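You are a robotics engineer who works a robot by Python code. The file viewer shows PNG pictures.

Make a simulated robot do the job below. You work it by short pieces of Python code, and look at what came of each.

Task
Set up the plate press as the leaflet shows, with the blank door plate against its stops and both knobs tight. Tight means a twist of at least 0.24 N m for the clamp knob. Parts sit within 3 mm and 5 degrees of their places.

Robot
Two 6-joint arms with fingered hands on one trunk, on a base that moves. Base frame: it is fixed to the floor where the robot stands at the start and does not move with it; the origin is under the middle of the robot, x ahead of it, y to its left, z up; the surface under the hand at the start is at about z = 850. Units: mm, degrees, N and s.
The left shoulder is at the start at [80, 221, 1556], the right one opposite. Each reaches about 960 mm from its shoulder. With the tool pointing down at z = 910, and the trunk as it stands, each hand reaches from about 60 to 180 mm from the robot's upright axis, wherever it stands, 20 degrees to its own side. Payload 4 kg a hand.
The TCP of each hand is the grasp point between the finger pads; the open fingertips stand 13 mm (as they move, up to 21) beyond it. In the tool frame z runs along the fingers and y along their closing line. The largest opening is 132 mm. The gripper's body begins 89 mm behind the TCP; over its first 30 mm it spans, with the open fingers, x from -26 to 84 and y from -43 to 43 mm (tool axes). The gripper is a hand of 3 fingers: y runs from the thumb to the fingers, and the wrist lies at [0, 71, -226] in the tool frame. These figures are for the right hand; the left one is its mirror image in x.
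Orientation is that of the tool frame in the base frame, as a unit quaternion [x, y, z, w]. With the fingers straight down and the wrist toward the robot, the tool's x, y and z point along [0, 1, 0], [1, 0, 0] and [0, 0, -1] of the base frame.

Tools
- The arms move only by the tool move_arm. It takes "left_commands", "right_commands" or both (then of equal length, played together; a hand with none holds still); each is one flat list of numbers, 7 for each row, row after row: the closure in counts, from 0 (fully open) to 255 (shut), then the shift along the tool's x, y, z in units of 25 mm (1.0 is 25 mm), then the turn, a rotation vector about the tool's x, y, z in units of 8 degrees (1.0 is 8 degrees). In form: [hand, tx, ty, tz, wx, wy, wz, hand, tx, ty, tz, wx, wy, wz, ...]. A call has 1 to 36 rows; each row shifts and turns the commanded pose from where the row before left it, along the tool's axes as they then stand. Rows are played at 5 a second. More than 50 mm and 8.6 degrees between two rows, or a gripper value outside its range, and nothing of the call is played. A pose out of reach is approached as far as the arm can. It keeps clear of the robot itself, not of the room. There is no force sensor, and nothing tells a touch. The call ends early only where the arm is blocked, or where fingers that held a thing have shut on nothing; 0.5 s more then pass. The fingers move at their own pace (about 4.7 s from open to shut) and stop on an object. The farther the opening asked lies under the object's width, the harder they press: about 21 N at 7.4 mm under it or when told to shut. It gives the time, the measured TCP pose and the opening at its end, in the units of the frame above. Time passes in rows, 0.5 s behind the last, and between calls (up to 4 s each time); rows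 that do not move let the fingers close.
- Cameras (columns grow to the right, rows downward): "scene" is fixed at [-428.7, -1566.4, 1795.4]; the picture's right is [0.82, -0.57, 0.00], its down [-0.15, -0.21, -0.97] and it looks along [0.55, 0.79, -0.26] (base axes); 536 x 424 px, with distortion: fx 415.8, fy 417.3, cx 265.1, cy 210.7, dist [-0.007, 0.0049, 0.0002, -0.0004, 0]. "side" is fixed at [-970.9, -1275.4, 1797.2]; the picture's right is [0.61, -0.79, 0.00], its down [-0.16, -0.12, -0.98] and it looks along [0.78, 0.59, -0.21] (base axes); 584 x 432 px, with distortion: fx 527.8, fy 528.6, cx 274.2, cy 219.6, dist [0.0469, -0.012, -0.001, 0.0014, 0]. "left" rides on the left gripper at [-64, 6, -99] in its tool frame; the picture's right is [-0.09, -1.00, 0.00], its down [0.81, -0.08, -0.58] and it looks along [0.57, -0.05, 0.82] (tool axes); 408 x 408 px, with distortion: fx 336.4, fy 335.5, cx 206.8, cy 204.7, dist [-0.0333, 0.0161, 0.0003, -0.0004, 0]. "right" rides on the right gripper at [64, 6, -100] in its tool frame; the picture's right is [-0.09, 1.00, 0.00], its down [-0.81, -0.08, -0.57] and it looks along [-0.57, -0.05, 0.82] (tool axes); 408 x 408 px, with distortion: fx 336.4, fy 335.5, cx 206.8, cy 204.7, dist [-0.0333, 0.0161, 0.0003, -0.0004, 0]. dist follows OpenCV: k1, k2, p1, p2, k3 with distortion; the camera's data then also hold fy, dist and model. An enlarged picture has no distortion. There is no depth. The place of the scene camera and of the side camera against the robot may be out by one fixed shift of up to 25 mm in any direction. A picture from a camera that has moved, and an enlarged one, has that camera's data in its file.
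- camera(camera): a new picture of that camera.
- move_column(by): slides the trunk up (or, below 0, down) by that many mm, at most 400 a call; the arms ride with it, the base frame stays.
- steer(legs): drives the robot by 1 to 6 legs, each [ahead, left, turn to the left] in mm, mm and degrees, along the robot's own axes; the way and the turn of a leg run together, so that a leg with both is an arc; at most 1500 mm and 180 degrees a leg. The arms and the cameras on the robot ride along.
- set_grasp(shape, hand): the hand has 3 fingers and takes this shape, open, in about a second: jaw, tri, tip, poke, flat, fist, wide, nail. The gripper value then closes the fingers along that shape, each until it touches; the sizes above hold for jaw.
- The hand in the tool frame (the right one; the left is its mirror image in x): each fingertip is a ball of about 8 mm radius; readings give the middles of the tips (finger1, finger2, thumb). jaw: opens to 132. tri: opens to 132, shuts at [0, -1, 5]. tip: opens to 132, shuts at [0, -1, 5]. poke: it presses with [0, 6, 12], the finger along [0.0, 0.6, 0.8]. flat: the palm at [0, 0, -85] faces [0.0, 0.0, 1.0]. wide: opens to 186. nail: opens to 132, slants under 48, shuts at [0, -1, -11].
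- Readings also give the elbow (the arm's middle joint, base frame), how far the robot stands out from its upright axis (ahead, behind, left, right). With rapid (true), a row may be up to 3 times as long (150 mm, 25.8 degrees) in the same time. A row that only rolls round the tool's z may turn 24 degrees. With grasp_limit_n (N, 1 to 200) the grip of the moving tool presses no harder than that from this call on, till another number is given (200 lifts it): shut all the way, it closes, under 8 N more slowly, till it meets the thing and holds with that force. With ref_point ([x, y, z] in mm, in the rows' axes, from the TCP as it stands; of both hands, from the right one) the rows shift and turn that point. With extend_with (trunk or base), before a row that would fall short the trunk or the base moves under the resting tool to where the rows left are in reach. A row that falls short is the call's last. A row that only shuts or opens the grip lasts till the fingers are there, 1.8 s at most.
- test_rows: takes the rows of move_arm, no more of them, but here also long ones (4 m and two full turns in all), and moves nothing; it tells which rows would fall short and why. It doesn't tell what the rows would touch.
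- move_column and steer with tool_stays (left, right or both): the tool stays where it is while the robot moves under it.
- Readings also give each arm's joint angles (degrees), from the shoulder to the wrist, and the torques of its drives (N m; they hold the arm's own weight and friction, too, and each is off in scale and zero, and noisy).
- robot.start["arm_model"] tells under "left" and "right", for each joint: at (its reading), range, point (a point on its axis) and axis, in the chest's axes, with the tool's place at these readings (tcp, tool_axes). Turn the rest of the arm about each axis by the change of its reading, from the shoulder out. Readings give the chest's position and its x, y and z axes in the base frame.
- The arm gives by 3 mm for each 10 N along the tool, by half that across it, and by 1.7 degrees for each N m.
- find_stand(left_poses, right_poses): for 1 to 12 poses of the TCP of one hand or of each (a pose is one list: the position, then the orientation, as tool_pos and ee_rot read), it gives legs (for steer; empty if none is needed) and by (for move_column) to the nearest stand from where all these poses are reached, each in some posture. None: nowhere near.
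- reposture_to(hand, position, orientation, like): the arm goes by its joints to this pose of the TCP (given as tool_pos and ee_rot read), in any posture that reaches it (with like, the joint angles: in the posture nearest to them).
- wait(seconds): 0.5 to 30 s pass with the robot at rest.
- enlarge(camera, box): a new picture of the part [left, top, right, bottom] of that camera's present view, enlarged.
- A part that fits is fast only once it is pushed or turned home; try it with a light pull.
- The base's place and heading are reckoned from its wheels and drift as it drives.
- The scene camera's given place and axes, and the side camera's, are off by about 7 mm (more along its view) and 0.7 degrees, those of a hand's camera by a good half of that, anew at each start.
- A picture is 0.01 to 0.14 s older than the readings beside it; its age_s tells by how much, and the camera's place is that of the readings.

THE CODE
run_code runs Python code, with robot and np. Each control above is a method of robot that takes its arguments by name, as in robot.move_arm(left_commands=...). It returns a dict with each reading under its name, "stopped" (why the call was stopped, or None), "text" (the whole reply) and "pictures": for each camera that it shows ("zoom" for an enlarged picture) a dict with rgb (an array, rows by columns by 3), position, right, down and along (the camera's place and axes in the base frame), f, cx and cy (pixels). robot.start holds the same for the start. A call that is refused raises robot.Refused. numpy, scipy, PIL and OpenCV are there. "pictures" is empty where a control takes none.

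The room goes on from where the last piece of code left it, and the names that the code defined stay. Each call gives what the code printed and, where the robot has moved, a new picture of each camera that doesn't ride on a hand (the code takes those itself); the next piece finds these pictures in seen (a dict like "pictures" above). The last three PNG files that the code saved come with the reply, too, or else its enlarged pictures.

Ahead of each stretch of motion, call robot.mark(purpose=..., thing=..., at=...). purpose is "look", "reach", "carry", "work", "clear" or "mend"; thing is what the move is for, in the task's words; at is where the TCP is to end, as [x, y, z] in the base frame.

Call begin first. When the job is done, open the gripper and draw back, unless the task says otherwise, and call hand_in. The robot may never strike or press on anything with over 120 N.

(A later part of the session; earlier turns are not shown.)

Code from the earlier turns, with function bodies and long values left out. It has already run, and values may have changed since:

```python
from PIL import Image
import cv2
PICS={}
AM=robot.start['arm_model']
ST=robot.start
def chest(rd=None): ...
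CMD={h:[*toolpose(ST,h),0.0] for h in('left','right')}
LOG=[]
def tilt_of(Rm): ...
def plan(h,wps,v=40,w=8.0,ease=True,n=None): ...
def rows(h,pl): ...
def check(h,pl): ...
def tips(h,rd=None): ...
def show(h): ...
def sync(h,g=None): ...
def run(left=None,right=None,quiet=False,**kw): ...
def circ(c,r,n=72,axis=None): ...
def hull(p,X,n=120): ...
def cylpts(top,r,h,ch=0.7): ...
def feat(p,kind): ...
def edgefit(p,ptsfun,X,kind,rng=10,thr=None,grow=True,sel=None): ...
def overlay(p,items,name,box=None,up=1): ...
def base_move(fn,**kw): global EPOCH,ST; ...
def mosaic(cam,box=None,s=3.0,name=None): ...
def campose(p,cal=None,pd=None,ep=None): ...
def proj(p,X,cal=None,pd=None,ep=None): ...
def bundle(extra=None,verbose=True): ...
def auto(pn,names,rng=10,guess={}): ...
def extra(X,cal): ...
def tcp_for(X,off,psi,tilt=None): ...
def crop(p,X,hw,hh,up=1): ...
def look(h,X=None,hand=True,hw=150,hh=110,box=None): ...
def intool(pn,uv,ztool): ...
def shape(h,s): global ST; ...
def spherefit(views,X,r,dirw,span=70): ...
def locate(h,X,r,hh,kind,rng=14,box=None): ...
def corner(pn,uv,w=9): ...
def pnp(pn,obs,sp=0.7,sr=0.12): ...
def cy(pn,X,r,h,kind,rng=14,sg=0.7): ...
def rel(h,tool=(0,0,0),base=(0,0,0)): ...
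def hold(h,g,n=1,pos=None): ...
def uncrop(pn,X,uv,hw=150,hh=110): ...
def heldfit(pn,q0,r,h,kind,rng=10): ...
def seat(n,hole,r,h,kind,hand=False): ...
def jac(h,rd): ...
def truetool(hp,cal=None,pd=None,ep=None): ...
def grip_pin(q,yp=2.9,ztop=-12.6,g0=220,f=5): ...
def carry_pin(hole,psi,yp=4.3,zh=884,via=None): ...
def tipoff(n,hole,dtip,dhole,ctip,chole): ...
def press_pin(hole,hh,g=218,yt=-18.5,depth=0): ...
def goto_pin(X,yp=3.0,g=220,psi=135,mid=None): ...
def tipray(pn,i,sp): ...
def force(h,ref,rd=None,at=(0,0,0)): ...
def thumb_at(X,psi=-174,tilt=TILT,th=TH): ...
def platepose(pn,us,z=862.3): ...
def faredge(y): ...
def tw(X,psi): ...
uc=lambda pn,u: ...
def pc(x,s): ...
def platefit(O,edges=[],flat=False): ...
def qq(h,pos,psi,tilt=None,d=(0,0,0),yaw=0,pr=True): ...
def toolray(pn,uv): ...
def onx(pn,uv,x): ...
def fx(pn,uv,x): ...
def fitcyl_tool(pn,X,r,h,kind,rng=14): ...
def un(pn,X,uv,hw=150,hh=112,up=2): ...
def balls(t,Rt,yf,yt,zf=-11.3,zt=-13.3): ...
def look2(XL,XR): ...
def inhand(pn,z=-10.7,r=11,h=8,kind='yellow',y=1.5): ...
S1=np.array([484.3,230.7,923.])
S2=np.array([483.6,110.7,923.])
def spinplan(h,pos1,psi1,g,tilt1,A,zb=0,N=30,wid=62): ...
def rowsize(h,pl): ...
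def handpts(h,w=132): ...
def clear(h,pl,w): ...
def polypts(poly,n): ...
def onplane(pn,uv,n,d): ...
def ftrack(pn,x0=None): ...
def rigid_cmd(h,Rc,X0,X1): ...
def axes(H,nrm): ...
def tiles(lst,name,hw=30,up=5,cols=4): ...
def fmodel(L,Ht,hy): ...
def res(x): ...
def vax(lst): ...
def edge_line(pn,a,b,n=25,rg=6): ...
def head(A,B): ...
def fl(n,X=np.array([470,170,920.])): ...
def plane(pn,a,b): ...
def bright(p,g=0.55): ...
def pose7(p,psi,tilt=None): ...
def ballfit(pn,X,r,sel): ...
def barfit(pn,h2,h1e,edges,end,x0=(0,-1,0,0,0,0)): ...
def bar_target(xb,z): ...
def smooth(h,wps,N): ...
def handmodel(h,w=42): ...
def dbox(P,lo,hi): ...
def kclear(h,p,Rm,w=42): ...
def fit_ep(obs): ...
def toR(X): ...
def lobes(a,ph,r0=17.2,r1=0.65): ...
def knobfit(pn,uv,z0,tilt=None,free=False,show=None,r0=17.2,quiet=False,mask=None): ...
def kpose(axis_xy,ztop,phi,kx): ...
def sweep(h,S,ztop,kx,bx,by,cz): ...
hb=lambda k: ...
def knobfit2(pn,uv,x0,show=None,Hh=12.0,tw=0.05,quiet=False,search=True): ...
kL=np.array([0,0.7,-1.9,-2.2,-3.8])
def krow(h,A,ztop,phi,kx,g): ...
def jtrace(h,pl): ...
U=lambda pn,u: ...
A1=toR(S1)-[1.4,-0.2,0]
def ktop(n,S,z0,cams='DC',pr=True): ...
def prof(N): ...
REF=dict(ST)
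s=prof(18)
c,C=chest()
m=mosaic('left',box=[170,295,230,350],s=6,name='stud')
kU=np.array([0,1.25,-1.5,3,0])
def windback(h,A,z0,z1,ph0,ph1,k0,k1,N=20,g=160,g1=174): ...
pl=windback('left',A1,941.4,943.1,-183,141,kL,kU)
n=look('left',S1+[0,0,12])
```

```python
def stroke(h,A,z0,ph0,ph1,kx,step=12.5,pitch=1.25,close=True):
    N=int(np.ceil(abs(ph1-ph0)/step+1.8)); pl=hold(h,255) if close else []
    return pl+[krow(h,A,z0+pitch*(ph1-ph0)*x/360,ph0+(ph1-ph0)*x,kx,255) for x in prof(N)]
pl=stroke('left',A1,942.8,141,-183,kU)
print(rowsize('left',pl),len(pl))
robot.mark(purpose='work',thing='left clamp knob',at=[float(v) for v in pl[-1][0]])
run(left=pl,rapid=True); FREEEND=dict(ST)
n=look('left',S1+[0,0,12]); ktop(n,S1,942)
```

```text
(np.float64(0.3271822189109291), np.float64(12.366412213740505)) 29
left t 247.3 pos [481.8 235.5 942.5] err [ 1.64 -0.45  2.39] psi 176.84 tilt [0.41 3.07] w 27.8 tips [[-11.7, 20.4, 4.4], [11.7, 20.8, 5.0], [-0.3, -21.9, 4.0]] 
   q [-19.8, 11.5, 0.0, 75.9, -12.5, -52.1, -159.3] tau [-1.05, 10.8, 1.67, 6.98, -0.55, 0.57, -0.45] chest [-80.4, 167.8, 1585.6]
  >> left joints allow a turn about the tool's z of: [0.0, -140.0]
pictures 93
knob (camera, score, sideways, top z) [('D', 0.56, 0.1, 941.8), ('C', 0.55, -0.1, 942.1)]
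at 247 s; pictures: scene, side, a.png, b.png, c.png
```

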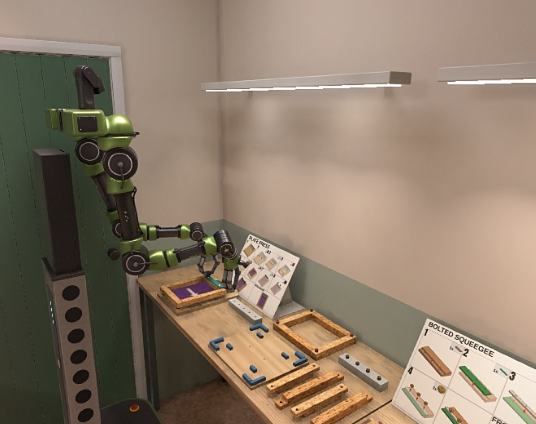

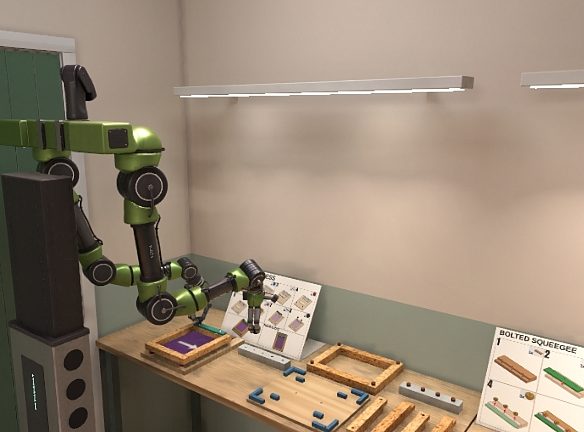

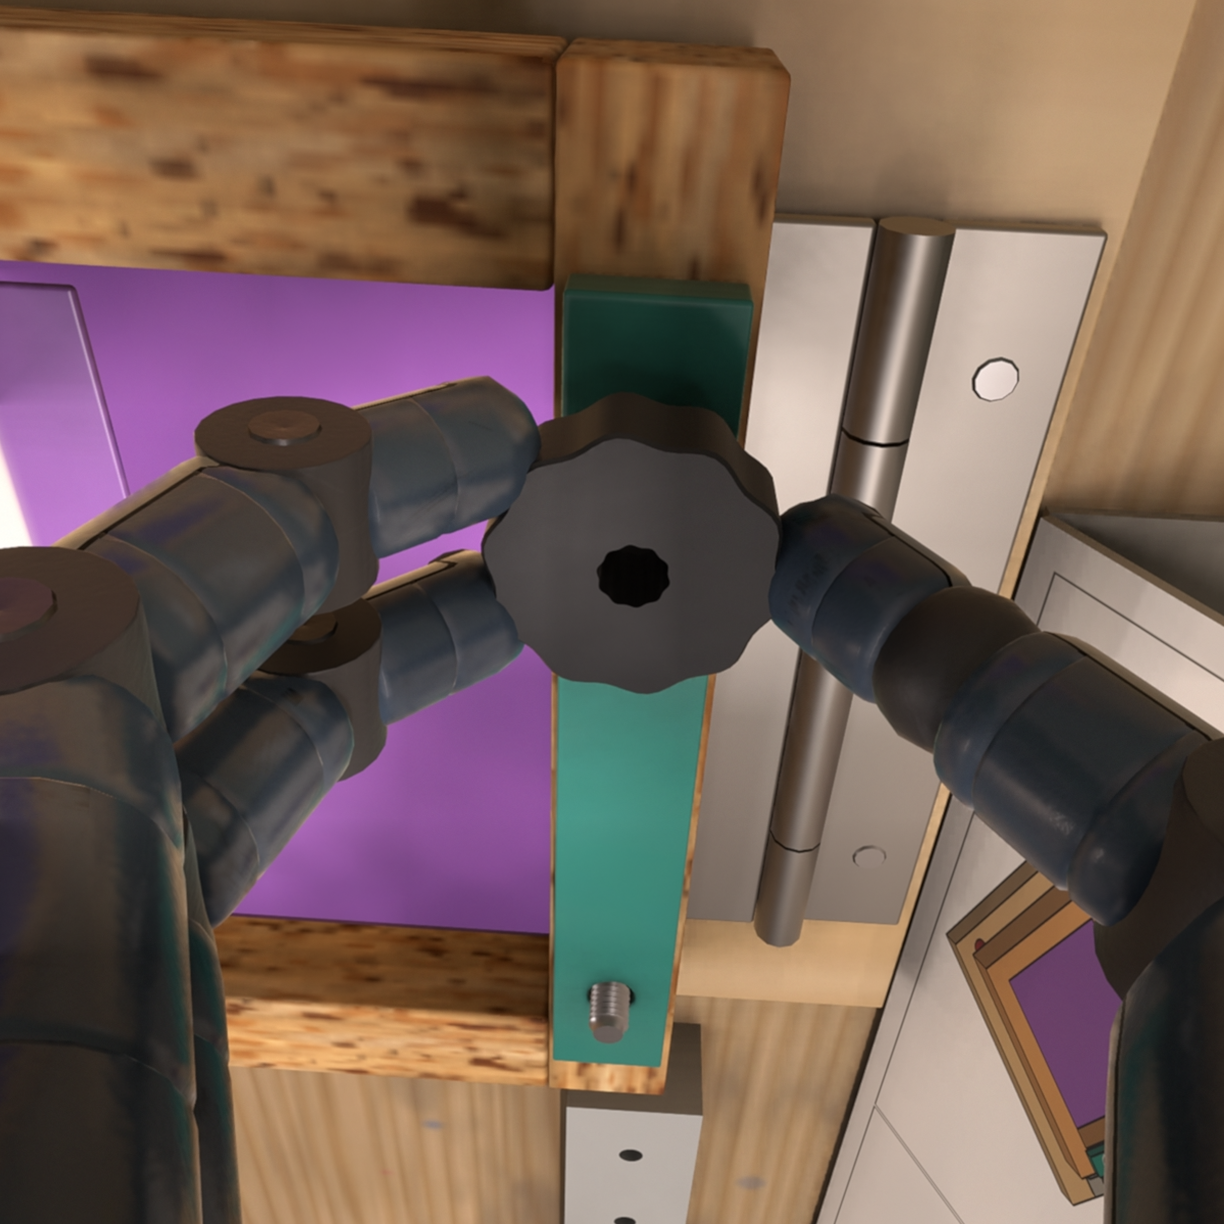

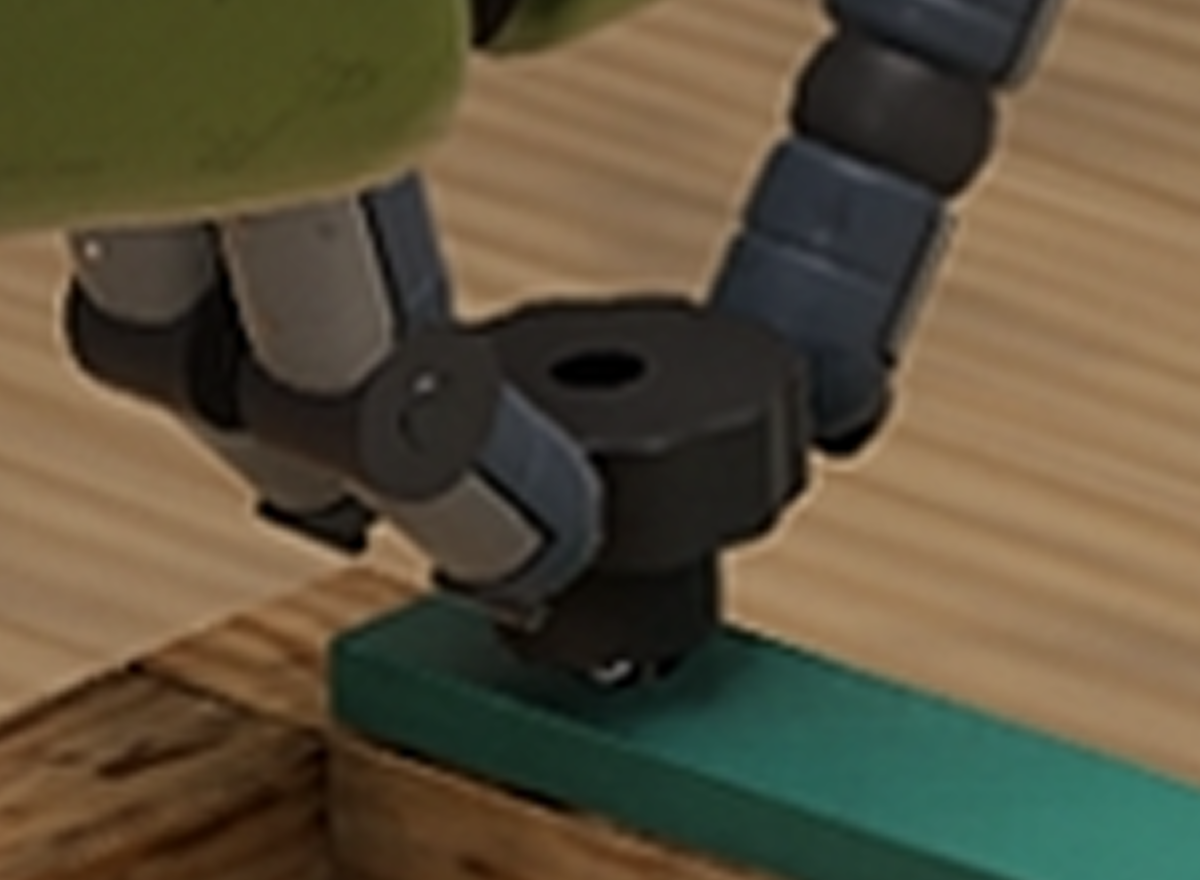

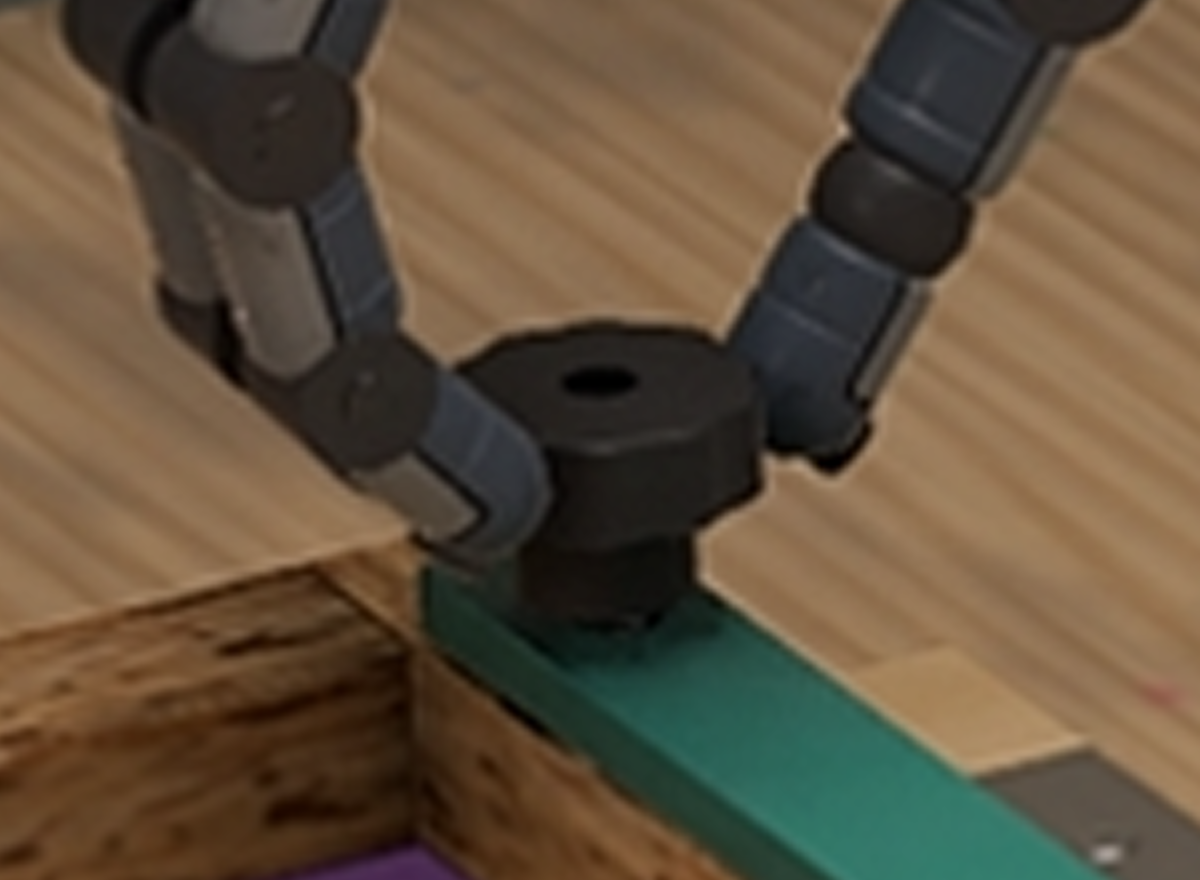

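```python
ENDS={'left':[dict(ST)],'right':[]}
def cycle(h,A,S,z,ph0,ph1,kx,dz=0.0,**kw):
    pl=windback(h,A,z+dz,z+dz,ph1,ph0,kx,kx,g=166,g1=178)
    robot.mark(purpose='work',thing=h+' clamp knob',at=[float(v) for v in pl[-1][0]])
    run(**{h:pl},rapid=True,quiet=True)
    if ST['stopped']: raise Exception('stopped')
    run(**{h:stroke(h,A,z+dz,ph0,ph1,kx)},rapid=True,**kw); ENDS[h].append(dict(ST))
    if ST['stopped']: raise Exception('stopped')
    n=look(h,S+[0,0,12]); o=ktop(n,S,z-1)
    return o
z=941.95
for i in range(2):
    o=cycle('left',A1,S1,z,141,-183,kU,dz=-0.2); z2=np.mean([x[3] for x in o])
    ok=abs(z-z2-1.125)<0.25 and max(abs(x[2]) for x in o)<0.8; z=z2
    if not ok: print('check'); break
print(z)
```

```text
>> left joints allow a turn about the tool's z of: [140.0, -10.0]
left t 260.2 pos [481.7 235.6 941.3] err [ 1.54 -0.35  2.24] psi 177.16 tilt [0.16 3.  ] w 27.0 tips [[-11.8, 20.7, 6.2], [11.5, 20.7, 5.3], [0.8, -22.9, 4.3]] 
   q [-19.8, 11.4, 0.0, 76.0, -12.5, -52.0, -159.0] tau [-1.12, 11.37, 2.26, 6.9, -0.33, 0.59, -0.36] chest [-80.3, 165.9, 1584.3]
  >> left joints allow a turn about the tool's z of: [0.0, -140.0]
pictures 94
knob (camera, score, sideways, top z) [('D', 0.58, -0.0, 940.65), ('C', 0.54, -0.0, 940.95)]
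  >> left joints allow a turn about the tool's z of: [140.0, -10.0]
left t 273.4 pos [480.8 235.7 941.8] err [ 0.64 -0.25  3.89] psi 177.16 tilt [0.16 3.32] w 27.4 tips [[-11.6, 20.5, 5.1], [11.5, 20.5, 5.1], [-0.1, -22.2, 2.9]] 
   q [-19.8, 11.5, 0.0, 76.0, -12.4, -52.4, -159.0] tau [-1.88, 11.62, 1.07, 6.91, -0.57, 0.34, -0.42] chest [-79.8, 165.8, 1584.3]
  >> left joints allow a turn about the tool's z of: [0.0, -140.0]
pictures 95
knob (camera, score, sideways, top z) [('D', 0.46, 0.4, 939.6), ('C', 0.52, -0.0, 939.85)]
939.725
at 273 s; pictures: scene, side, a.png, b.png, c.png
```

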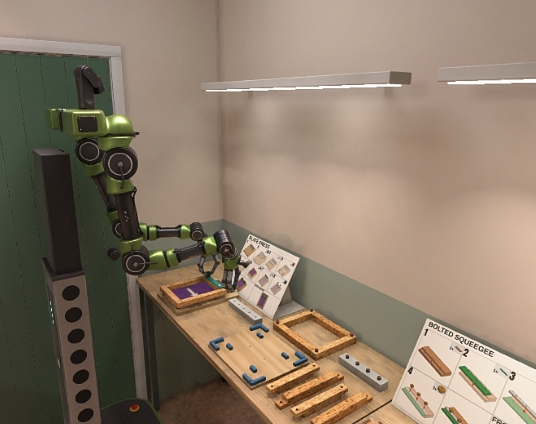

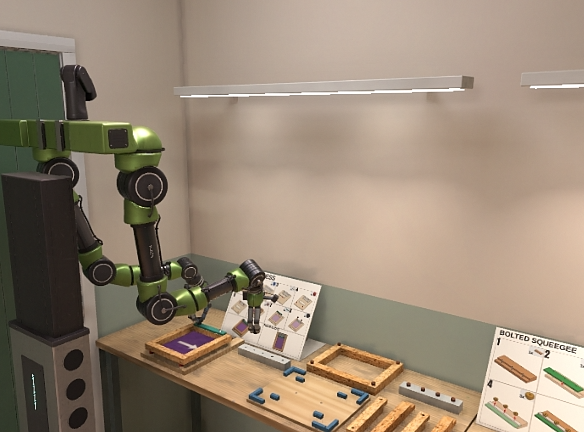

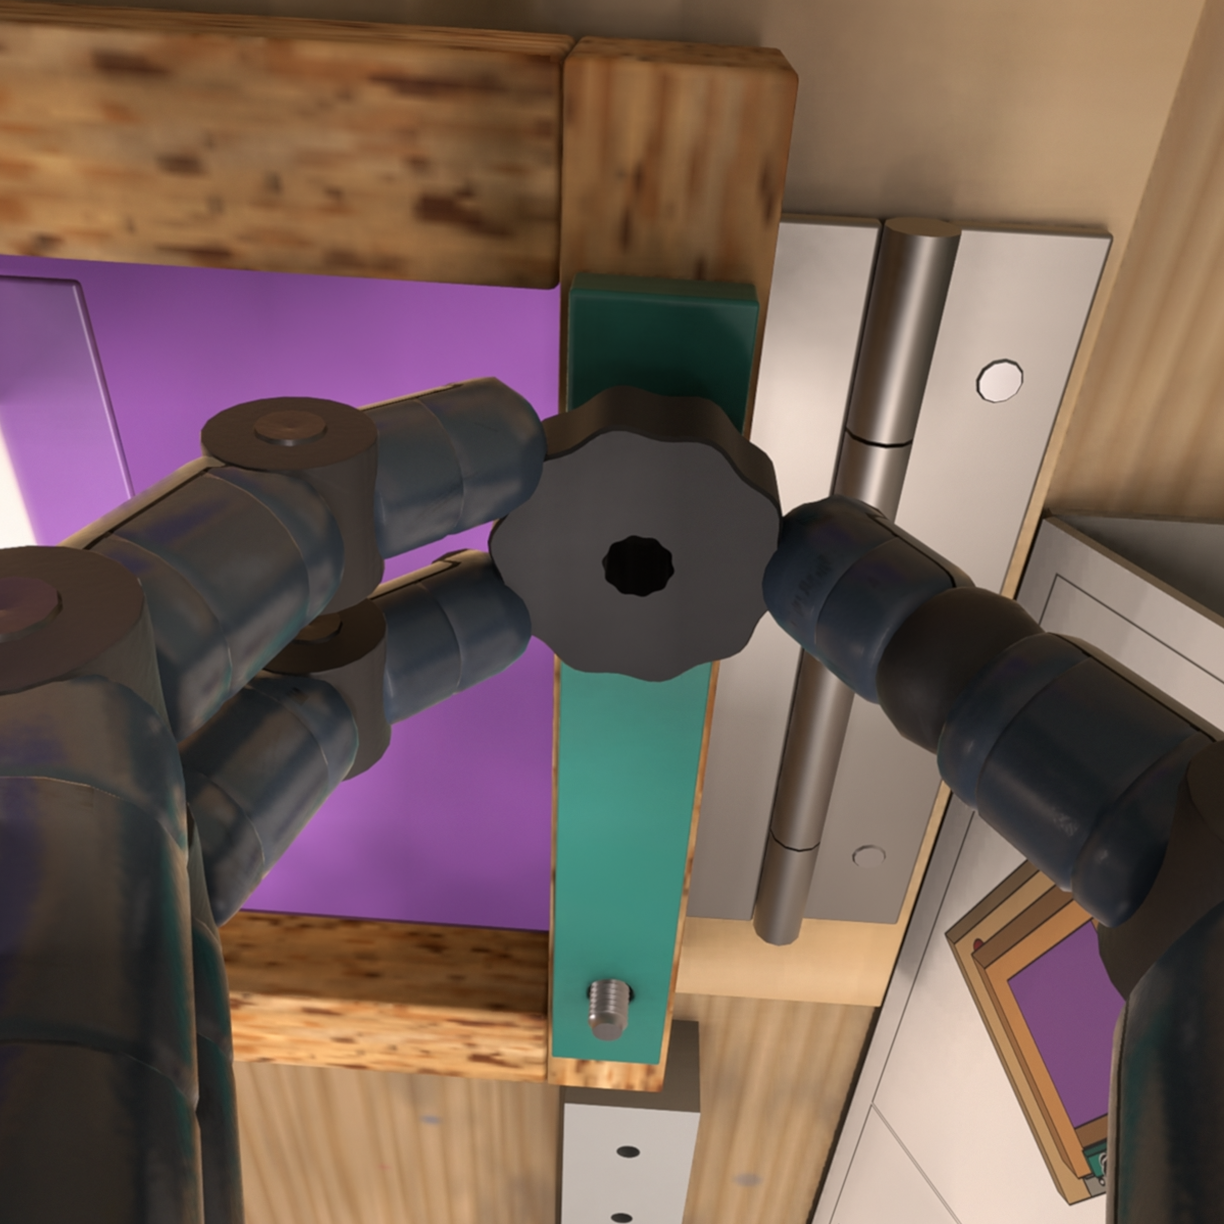

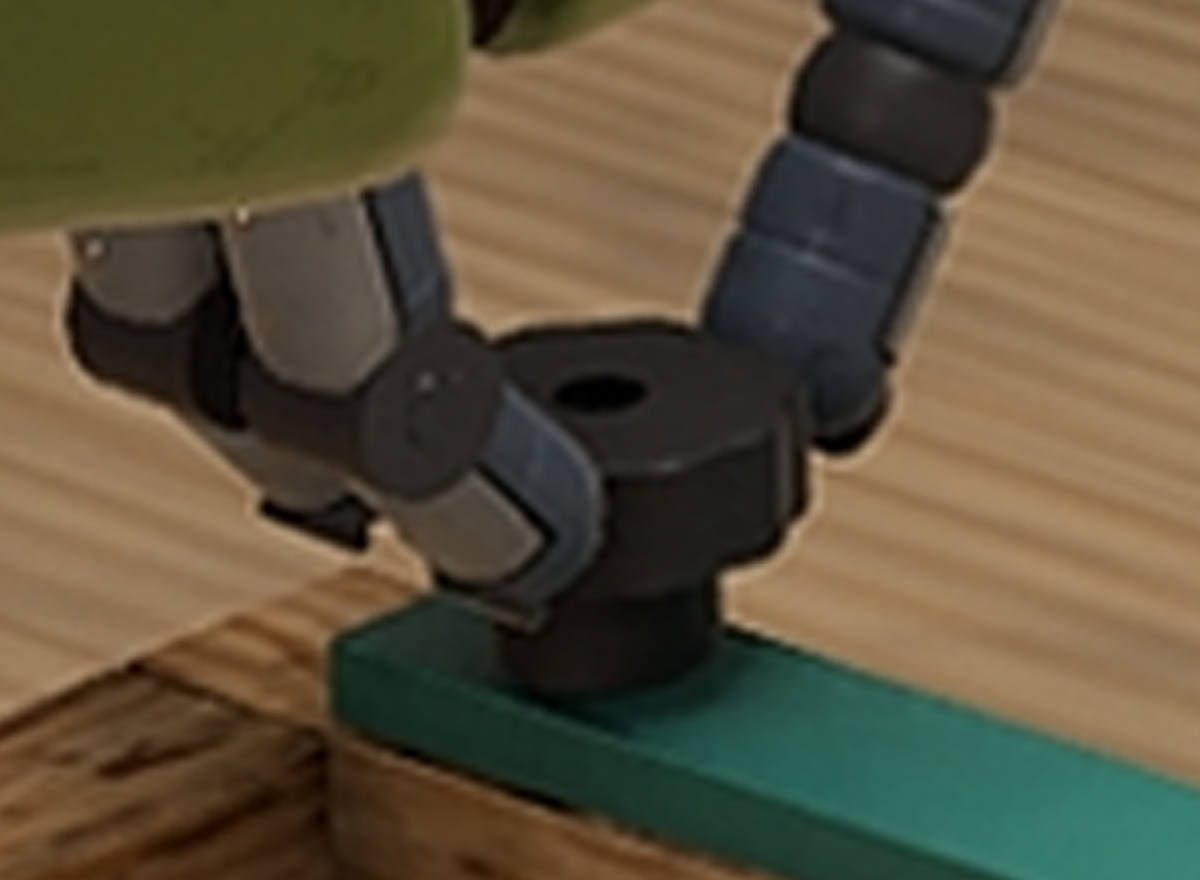

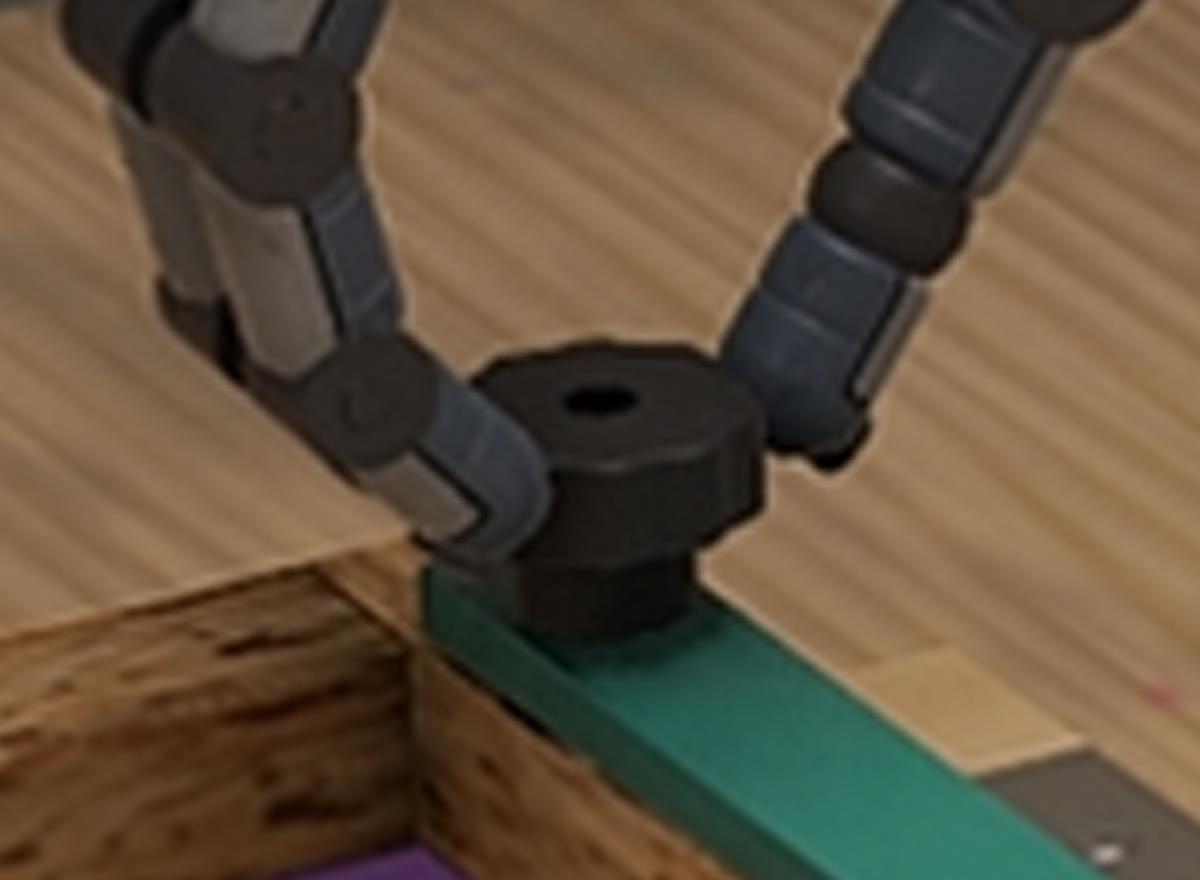

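```python
for L in LOG[-8:]: print(L['time'],L['left_tool_pos'],L['left_joint angles'],L['chest position'],L['left_joint torques'],L['trunk travel left (down, up)'])
print(ST['text'])
ims=[crop(f'D{n}',S1+[0,0,12],150,110,2) for n in (92,93,94,95)]
Image.fromarray(np.vstack([np.hstack(ims[:2]),np.hstack(ims[2:])])).save('a.png')
sv_=CMD['left']; 
print(np.array(rows('left',windback('left',A1,939.5,939.5,-183,141,kU,kU))).reshape(-1,7)[:6].round(5).tolist())
```

```text
230.1 [480.5, 236.0, 942.4] [-24.1, 34.9, 0.0, 38.5, -24.5, -108.3, -30.7] [-79.8, 165.5, 1585.3] [-2.34, 15.03, 1.51, 3.75, -0.33, -0.59, -0.17] [-838.0, 2.0]
234.2 [481.0, 235.4, 941.6] [-18.9, 7.6, 0.0, 79.7, -11.1, -46.0, -158.4] [-80.7, 167.6, 1585.7] [-0.53, 7.15, 1.43, 4.92, -0.23, -0.25, -0.43] [-838.0, 2.0]
239.9 [481.4, 235.0, 942.8] [-15.3, 11.8, 0.0, 75.6, 18.0, -54.3, 149.4] [-80.7, 168.1, 1585.7] [-3.46, 10.0, 1.6, 5.54, 0.06, 0.41, -0.26] [-838.0, 2.0]
247.3 [481.8, 235.5, 942.5] [-19.8, 11.5, 0.0, 75.9, -12.5, -52.1, -159.3] [-80.4, 167.8, 1585.6] [-1.05, 10.8, 1.67, 6.98, -0.55, 0.57, -0.45] [-838.0, 2.0]
252.9 [481.1, 235.3, 942.6] [-15.1, 11.8, 0.0, 75.7, 18.0, -54.3, 149.4] [-80.2, 166.3, 1584.3] [-3.04, 9.6, 1.37, 5.46, 0.12, 0.29, -0.25] [-838.0, 2.0]
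260.2 [481.7, 235.6, 941.3] [-19.8, 11.4, 0.0, 76.0, -12.5, -52.0, -159.0] [-80.3, 165.9, 1584.3] [-1.12, 11.37, 2.26, 6.9, -0.33, 0.59, -0.36] [-838.0, 2.0]
265.8 [481.8, 234.6, 943.6] [-15.3, 11.9, 0.0, 75.5, 17.6, -54.1, 149.7] [-80.3, 166.2, 1584.3] [-1.35, 10.76, 1.1, 5.88, 0.27, 0.2, -0.18] [-838.0, 2.0]
273.4 [480.8, 235.7, 941.8] [-19.8, 11.5, 0.0, 76.0, -12.4, -52.4, -159.0] [-79.8, 165.8, 1584.3] [-1.88, 11.62, 1.07, 6.91, -0.57, 0.34, -0.42] [-838.0, 2.0]
time: 273.4
left_tool_pos: [480.8, 235.7, 941.8]
left_ee_rot: [-0.689, 0.724, 0.021, -0.02]
left_gripper_width: 27.4
left_shape: jaw
left_fingertips: [[-11.6, 20.5, 5.1], [11.5, 20.5, 5.1], [-0.1, -22.2, 2.9]]
left_joint angles: [-19.8, 11.5, 0.0, 76.0, -12.4, -52.4, -159.0]
left_joint torques: [-1.88, 11.62, 1.07, 6.91, -0.57, 0.34, -0.42]
left_elbow: [98.5, 351.6, 1224.6]
right_tool_pos: [411.2, -134.5, 1022.0]
right_ee_rot: [0.867, -0.497, -0.001, 0.001]
right_gripper_width: 29.0
right_shape: jaw
right_fingertips: [[12.0, 21.2, 4.2], [-11.4, 21.7, 5.0], [-0.1, -21.8, 2.3]]
right_joint angles: [19.0, -1.8, 0.0, 104.9, 29.9, -76.1, 130.8]
right_joint torques: [0.22, 9.47, -0.45, 7.53, 0.28, 0.2, -0.09]
right_elbow: [23.6, -60.2, 1209.2]
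left joints allow a turn about the tool's z of: [0.0, -140.0]
trunk travel left (down, up): [-838.0, 2.0]
robot x, y, heading: [-79.6, 167.2, 0.5]
stands out: [634.0, 290.0, 311.0, 403.0]
chest position: [-79.8, 165.8, 1584.3]
chest axes: [[1.0, 0.008, -0.0024], [-0.008, 1.0, 0.0007], [0.0024, -0.0007, 1.0]]
[[170.0, 0.0, 0.0, 0.0, 0.0, 0.0, 0.0], [160.0, -0.00508, 0.00033, -0.00098, 0.0, 0.04076, -0.77778], [160.0, -0.01081, 0.00126, 7e-05, 0.0, 0.08735, -1.66667], [160.0, -0.01431, 0.00224, 0.00012, 0.0, 0.11646, -2.22223], [160.0, -0.01431, 0.00224, 0.00012, 0.0, 0.11646, -2.22223], [160.0, -0.01431, 0.00224, 0.00012, 0.0, 0.11646, -2.22223]]
at 273 s; pictures: a.png
```

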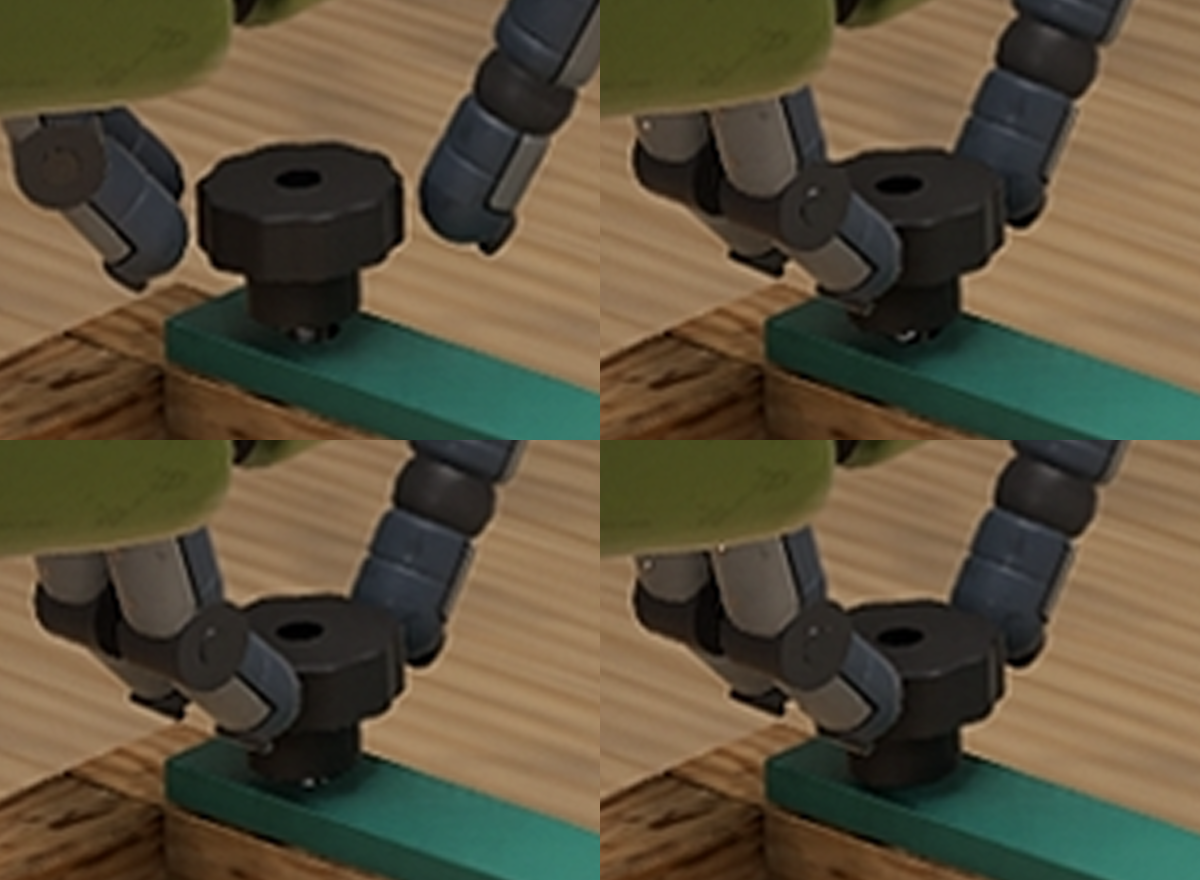

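```python
print([k for k in PICS if k[0]=='D'][-20:])
def ov(pn,X,circs,hw=60,hh=50,up=5):
    p=PICS[pn]; u=proj(p,X); x0,y0=int(u[0]-hw),int(u[1]-hh); im=crop(p,X,hw,hh,up); im=(255*(im/255.)**0.55).astype(np.uint8).copy()
    for c,r in circs:
        for q in proj(p,circ(c,r,28)): cv2.circle(im,(int(round((q[0]-x0)*up)),int(round((q[1]-y0)*up))),1,(255,255,0),-1)
    return im
B=np.r_[S1[:2],914.0]; B2=np.r_[S2[:2],914.0]
ims=[ov('D86',B,[(B,5),(S1,3)]),ov('D92',B,[(B,5),(B+[0,0,4.95],10)]),ov('C86',B,[(B,5),(S1,3)]),ov('C92',B,[(B,5),(B+[0,0,5.25],10)])]
Image.fromarray(np.vstack([np.hstack(ims[:2]),np.hstack(ims[2:])])).save('a.png')
```

```text
['D74', 'D79', 'D80', 'D81', 'D83', 'D84l', 'D84r', 'D85l', 'D85r', 'D86l', 'D86r', 'D87', 'D88', 'D89', 'D90', 'D91', 'D92', 'D93', 'D94', 'D95']
Traceback (most recent call last):
  File "code157", line 8, in <module>
    ims=[ov('D86',B,[(B,5),(S1,3)]),ov('D92',B,[(B,5),(B+[0,0,4.95],10)]),ov('C86',B,[(B,5),(S1,3)]),ov('C92',B,[(B,5),(B+[0,0,5.25],10)])]
         ~~^^^^^^^^^^^^^^^^^^^^^^^^
  File "code157", line 3, in ov
    p=PICS[pn]; u=proj(p,X); x0,y0=int(u[0]-hw),int(u[1]-hh); im=crop(p,X,hw,hh,up); im=(255*(im/255.)**0.55).astype(np.uint8).copy()
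      ~~~~^^^^
KeyError: 'D86'
at 273 s; pictures: none, as the robot has not moved
```

```python
ims=[ov('D87',B,[(B,5),(S1,3)]),ov('D92',B,[(B,5),(B+[0,0,4.95],10)]),ov('C87',B,[(B,5),(S1,3)]),ov('C92',B,[(B,5),(B+[0,0,5.25],10)])]
Image.fromarray(np.vstack([np.hstack(ims[:2]),np.hstack(ims[2:])])).save('a.png')
```

```text
at 273 s; pictures: a.png
```

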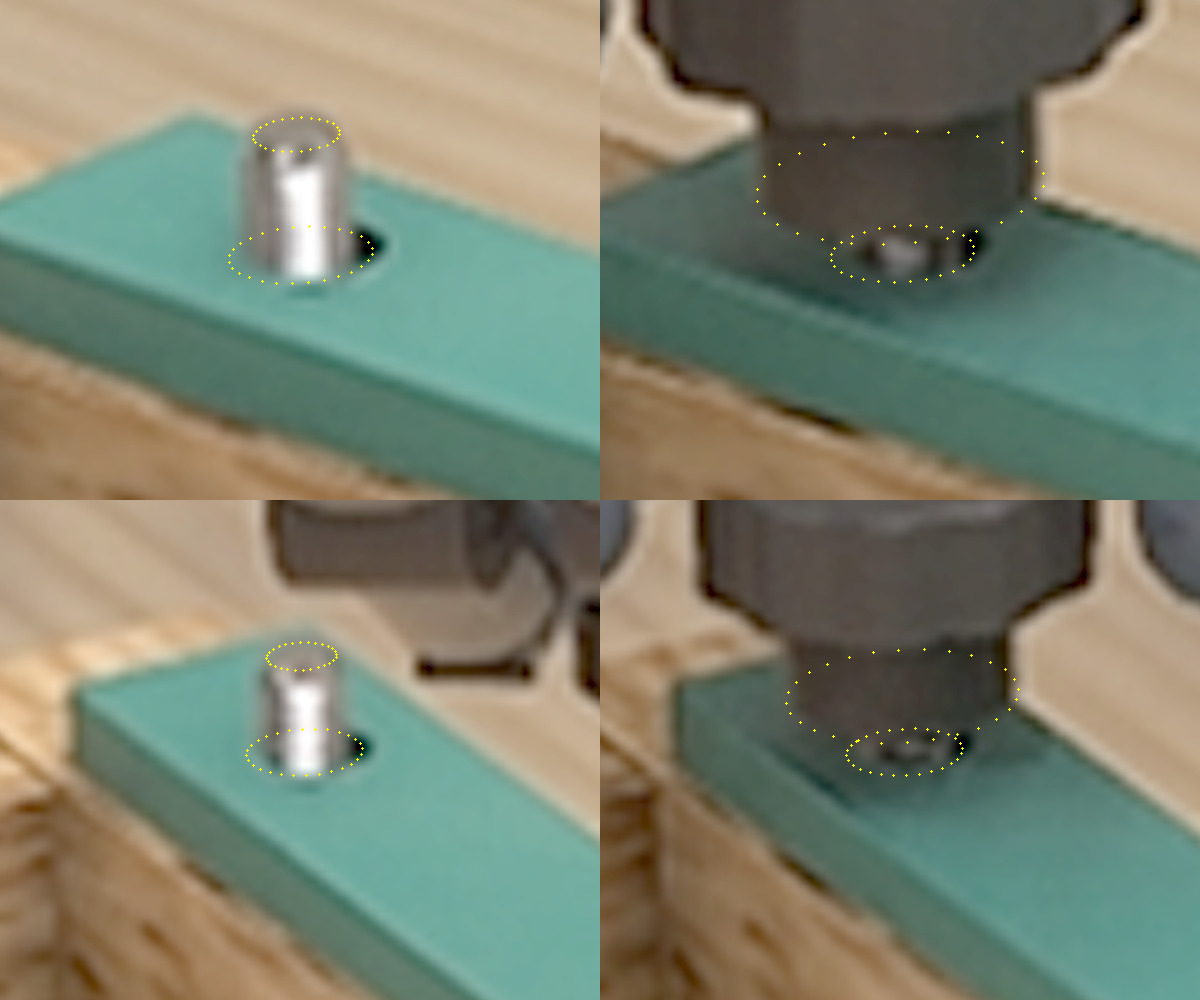

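```python
CMD['left'][0][2]+=3.325
def qz(z0,dz): return z0+0.3*np.round(dz/0.3)
def topcmd(h,kx): return (CMD[h][0]+CMD[h][1]@np.array(kx[:3]))[2]
def windback(h,A,z1,ph0,ph1,k0,k1,N=20,g=166,g1=178):
    s=prof(N); pl=hold(h,g+10); z0=topcmd(h,k0)
    for i,x in enumerate(s):
        u=min(1,x/0.25); pl.append(krow(h,A,qz(z0,(z1-z0)*u),ph0+(ph1-ph0)*x,k0+(k1-k0)*u,g if i<N-2 else g1))
    return pl
def stroke(h,A,ph0,ph1,kx,step=12.5,pitch=1.25,close=True):
    z0=topcmd(h,kx); N=int(np.ceil(abs(ph1-ph0)/step+1.8)); pl=hold(h,255) if close else []
    return pl+[krow(h,A,qz(z0,pitch*(ph1-ph0)*x/360),ph0+(ph1-ph0)*x,kx,255) for x in prof(N)]
def cycle(h,A,S,z,phb,ph0,ph1,kx,k0=None,step=12.5,**kw):
    pl=windback(h,A,z,phb,ph0,kx if k0 is None else k0,kx,N=int(np.ceil(abs(ph0-phb)/17.9+1.8)))
    robot.mark(purpose='work',thing=h+' clamp knob',at=[float(v) for v in pl[-1][0]])
    run(**{h:pl},rapid=True,quiet=True)
    if ST['stopped']: raise Exception('stopped')
    run(**{h:stroke(h,A,ph0,ph1,kx,step)},rapid=True,**kw); ENDS[h].append(dict(ST))
    if ST['stopped']: raise Exception('stopped')
    n=look(h,S+[0,0,12]); return ktop(n,S,z-1)
print(topcmd('left',kU))
o=cycle('left',A1,S1,939.2,-183,141,-183,kU)
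```

```text
942.8
  >> left joints allow a turn about the tool's z of: [130.0, -10.0]
left t 287.0 pos [482.7 235.4 936.4] err [ 2.54 -0.55 -0.04] psi 177.25 tilt [0.15 2.99] w 28.6 tips [[-12.3, 21.7, 5.7], [12.4, 22.6, 4.5], [0.0, -21.9, 3.5]] 
   q [-19.8, 11.6, 0.0, 75.0, -12.7, -51.3, -158.7] tau [-1.02, 10.45, 1.78, 5.82, -0.36, 0.55, -0.42] chest [-80.3, 166.0, 1584.3]
  >> left joints allow a turn about the tool's z of: [0.0, -130.0]
pictures 96
knob (camera, score, sideways, top z) [('D', 0.59, -0.0, 938.45), ('C', 0.53, -0.1, 938.7)]
at 287 s; pictures: scene, side, a.png, b.png, c.png
```

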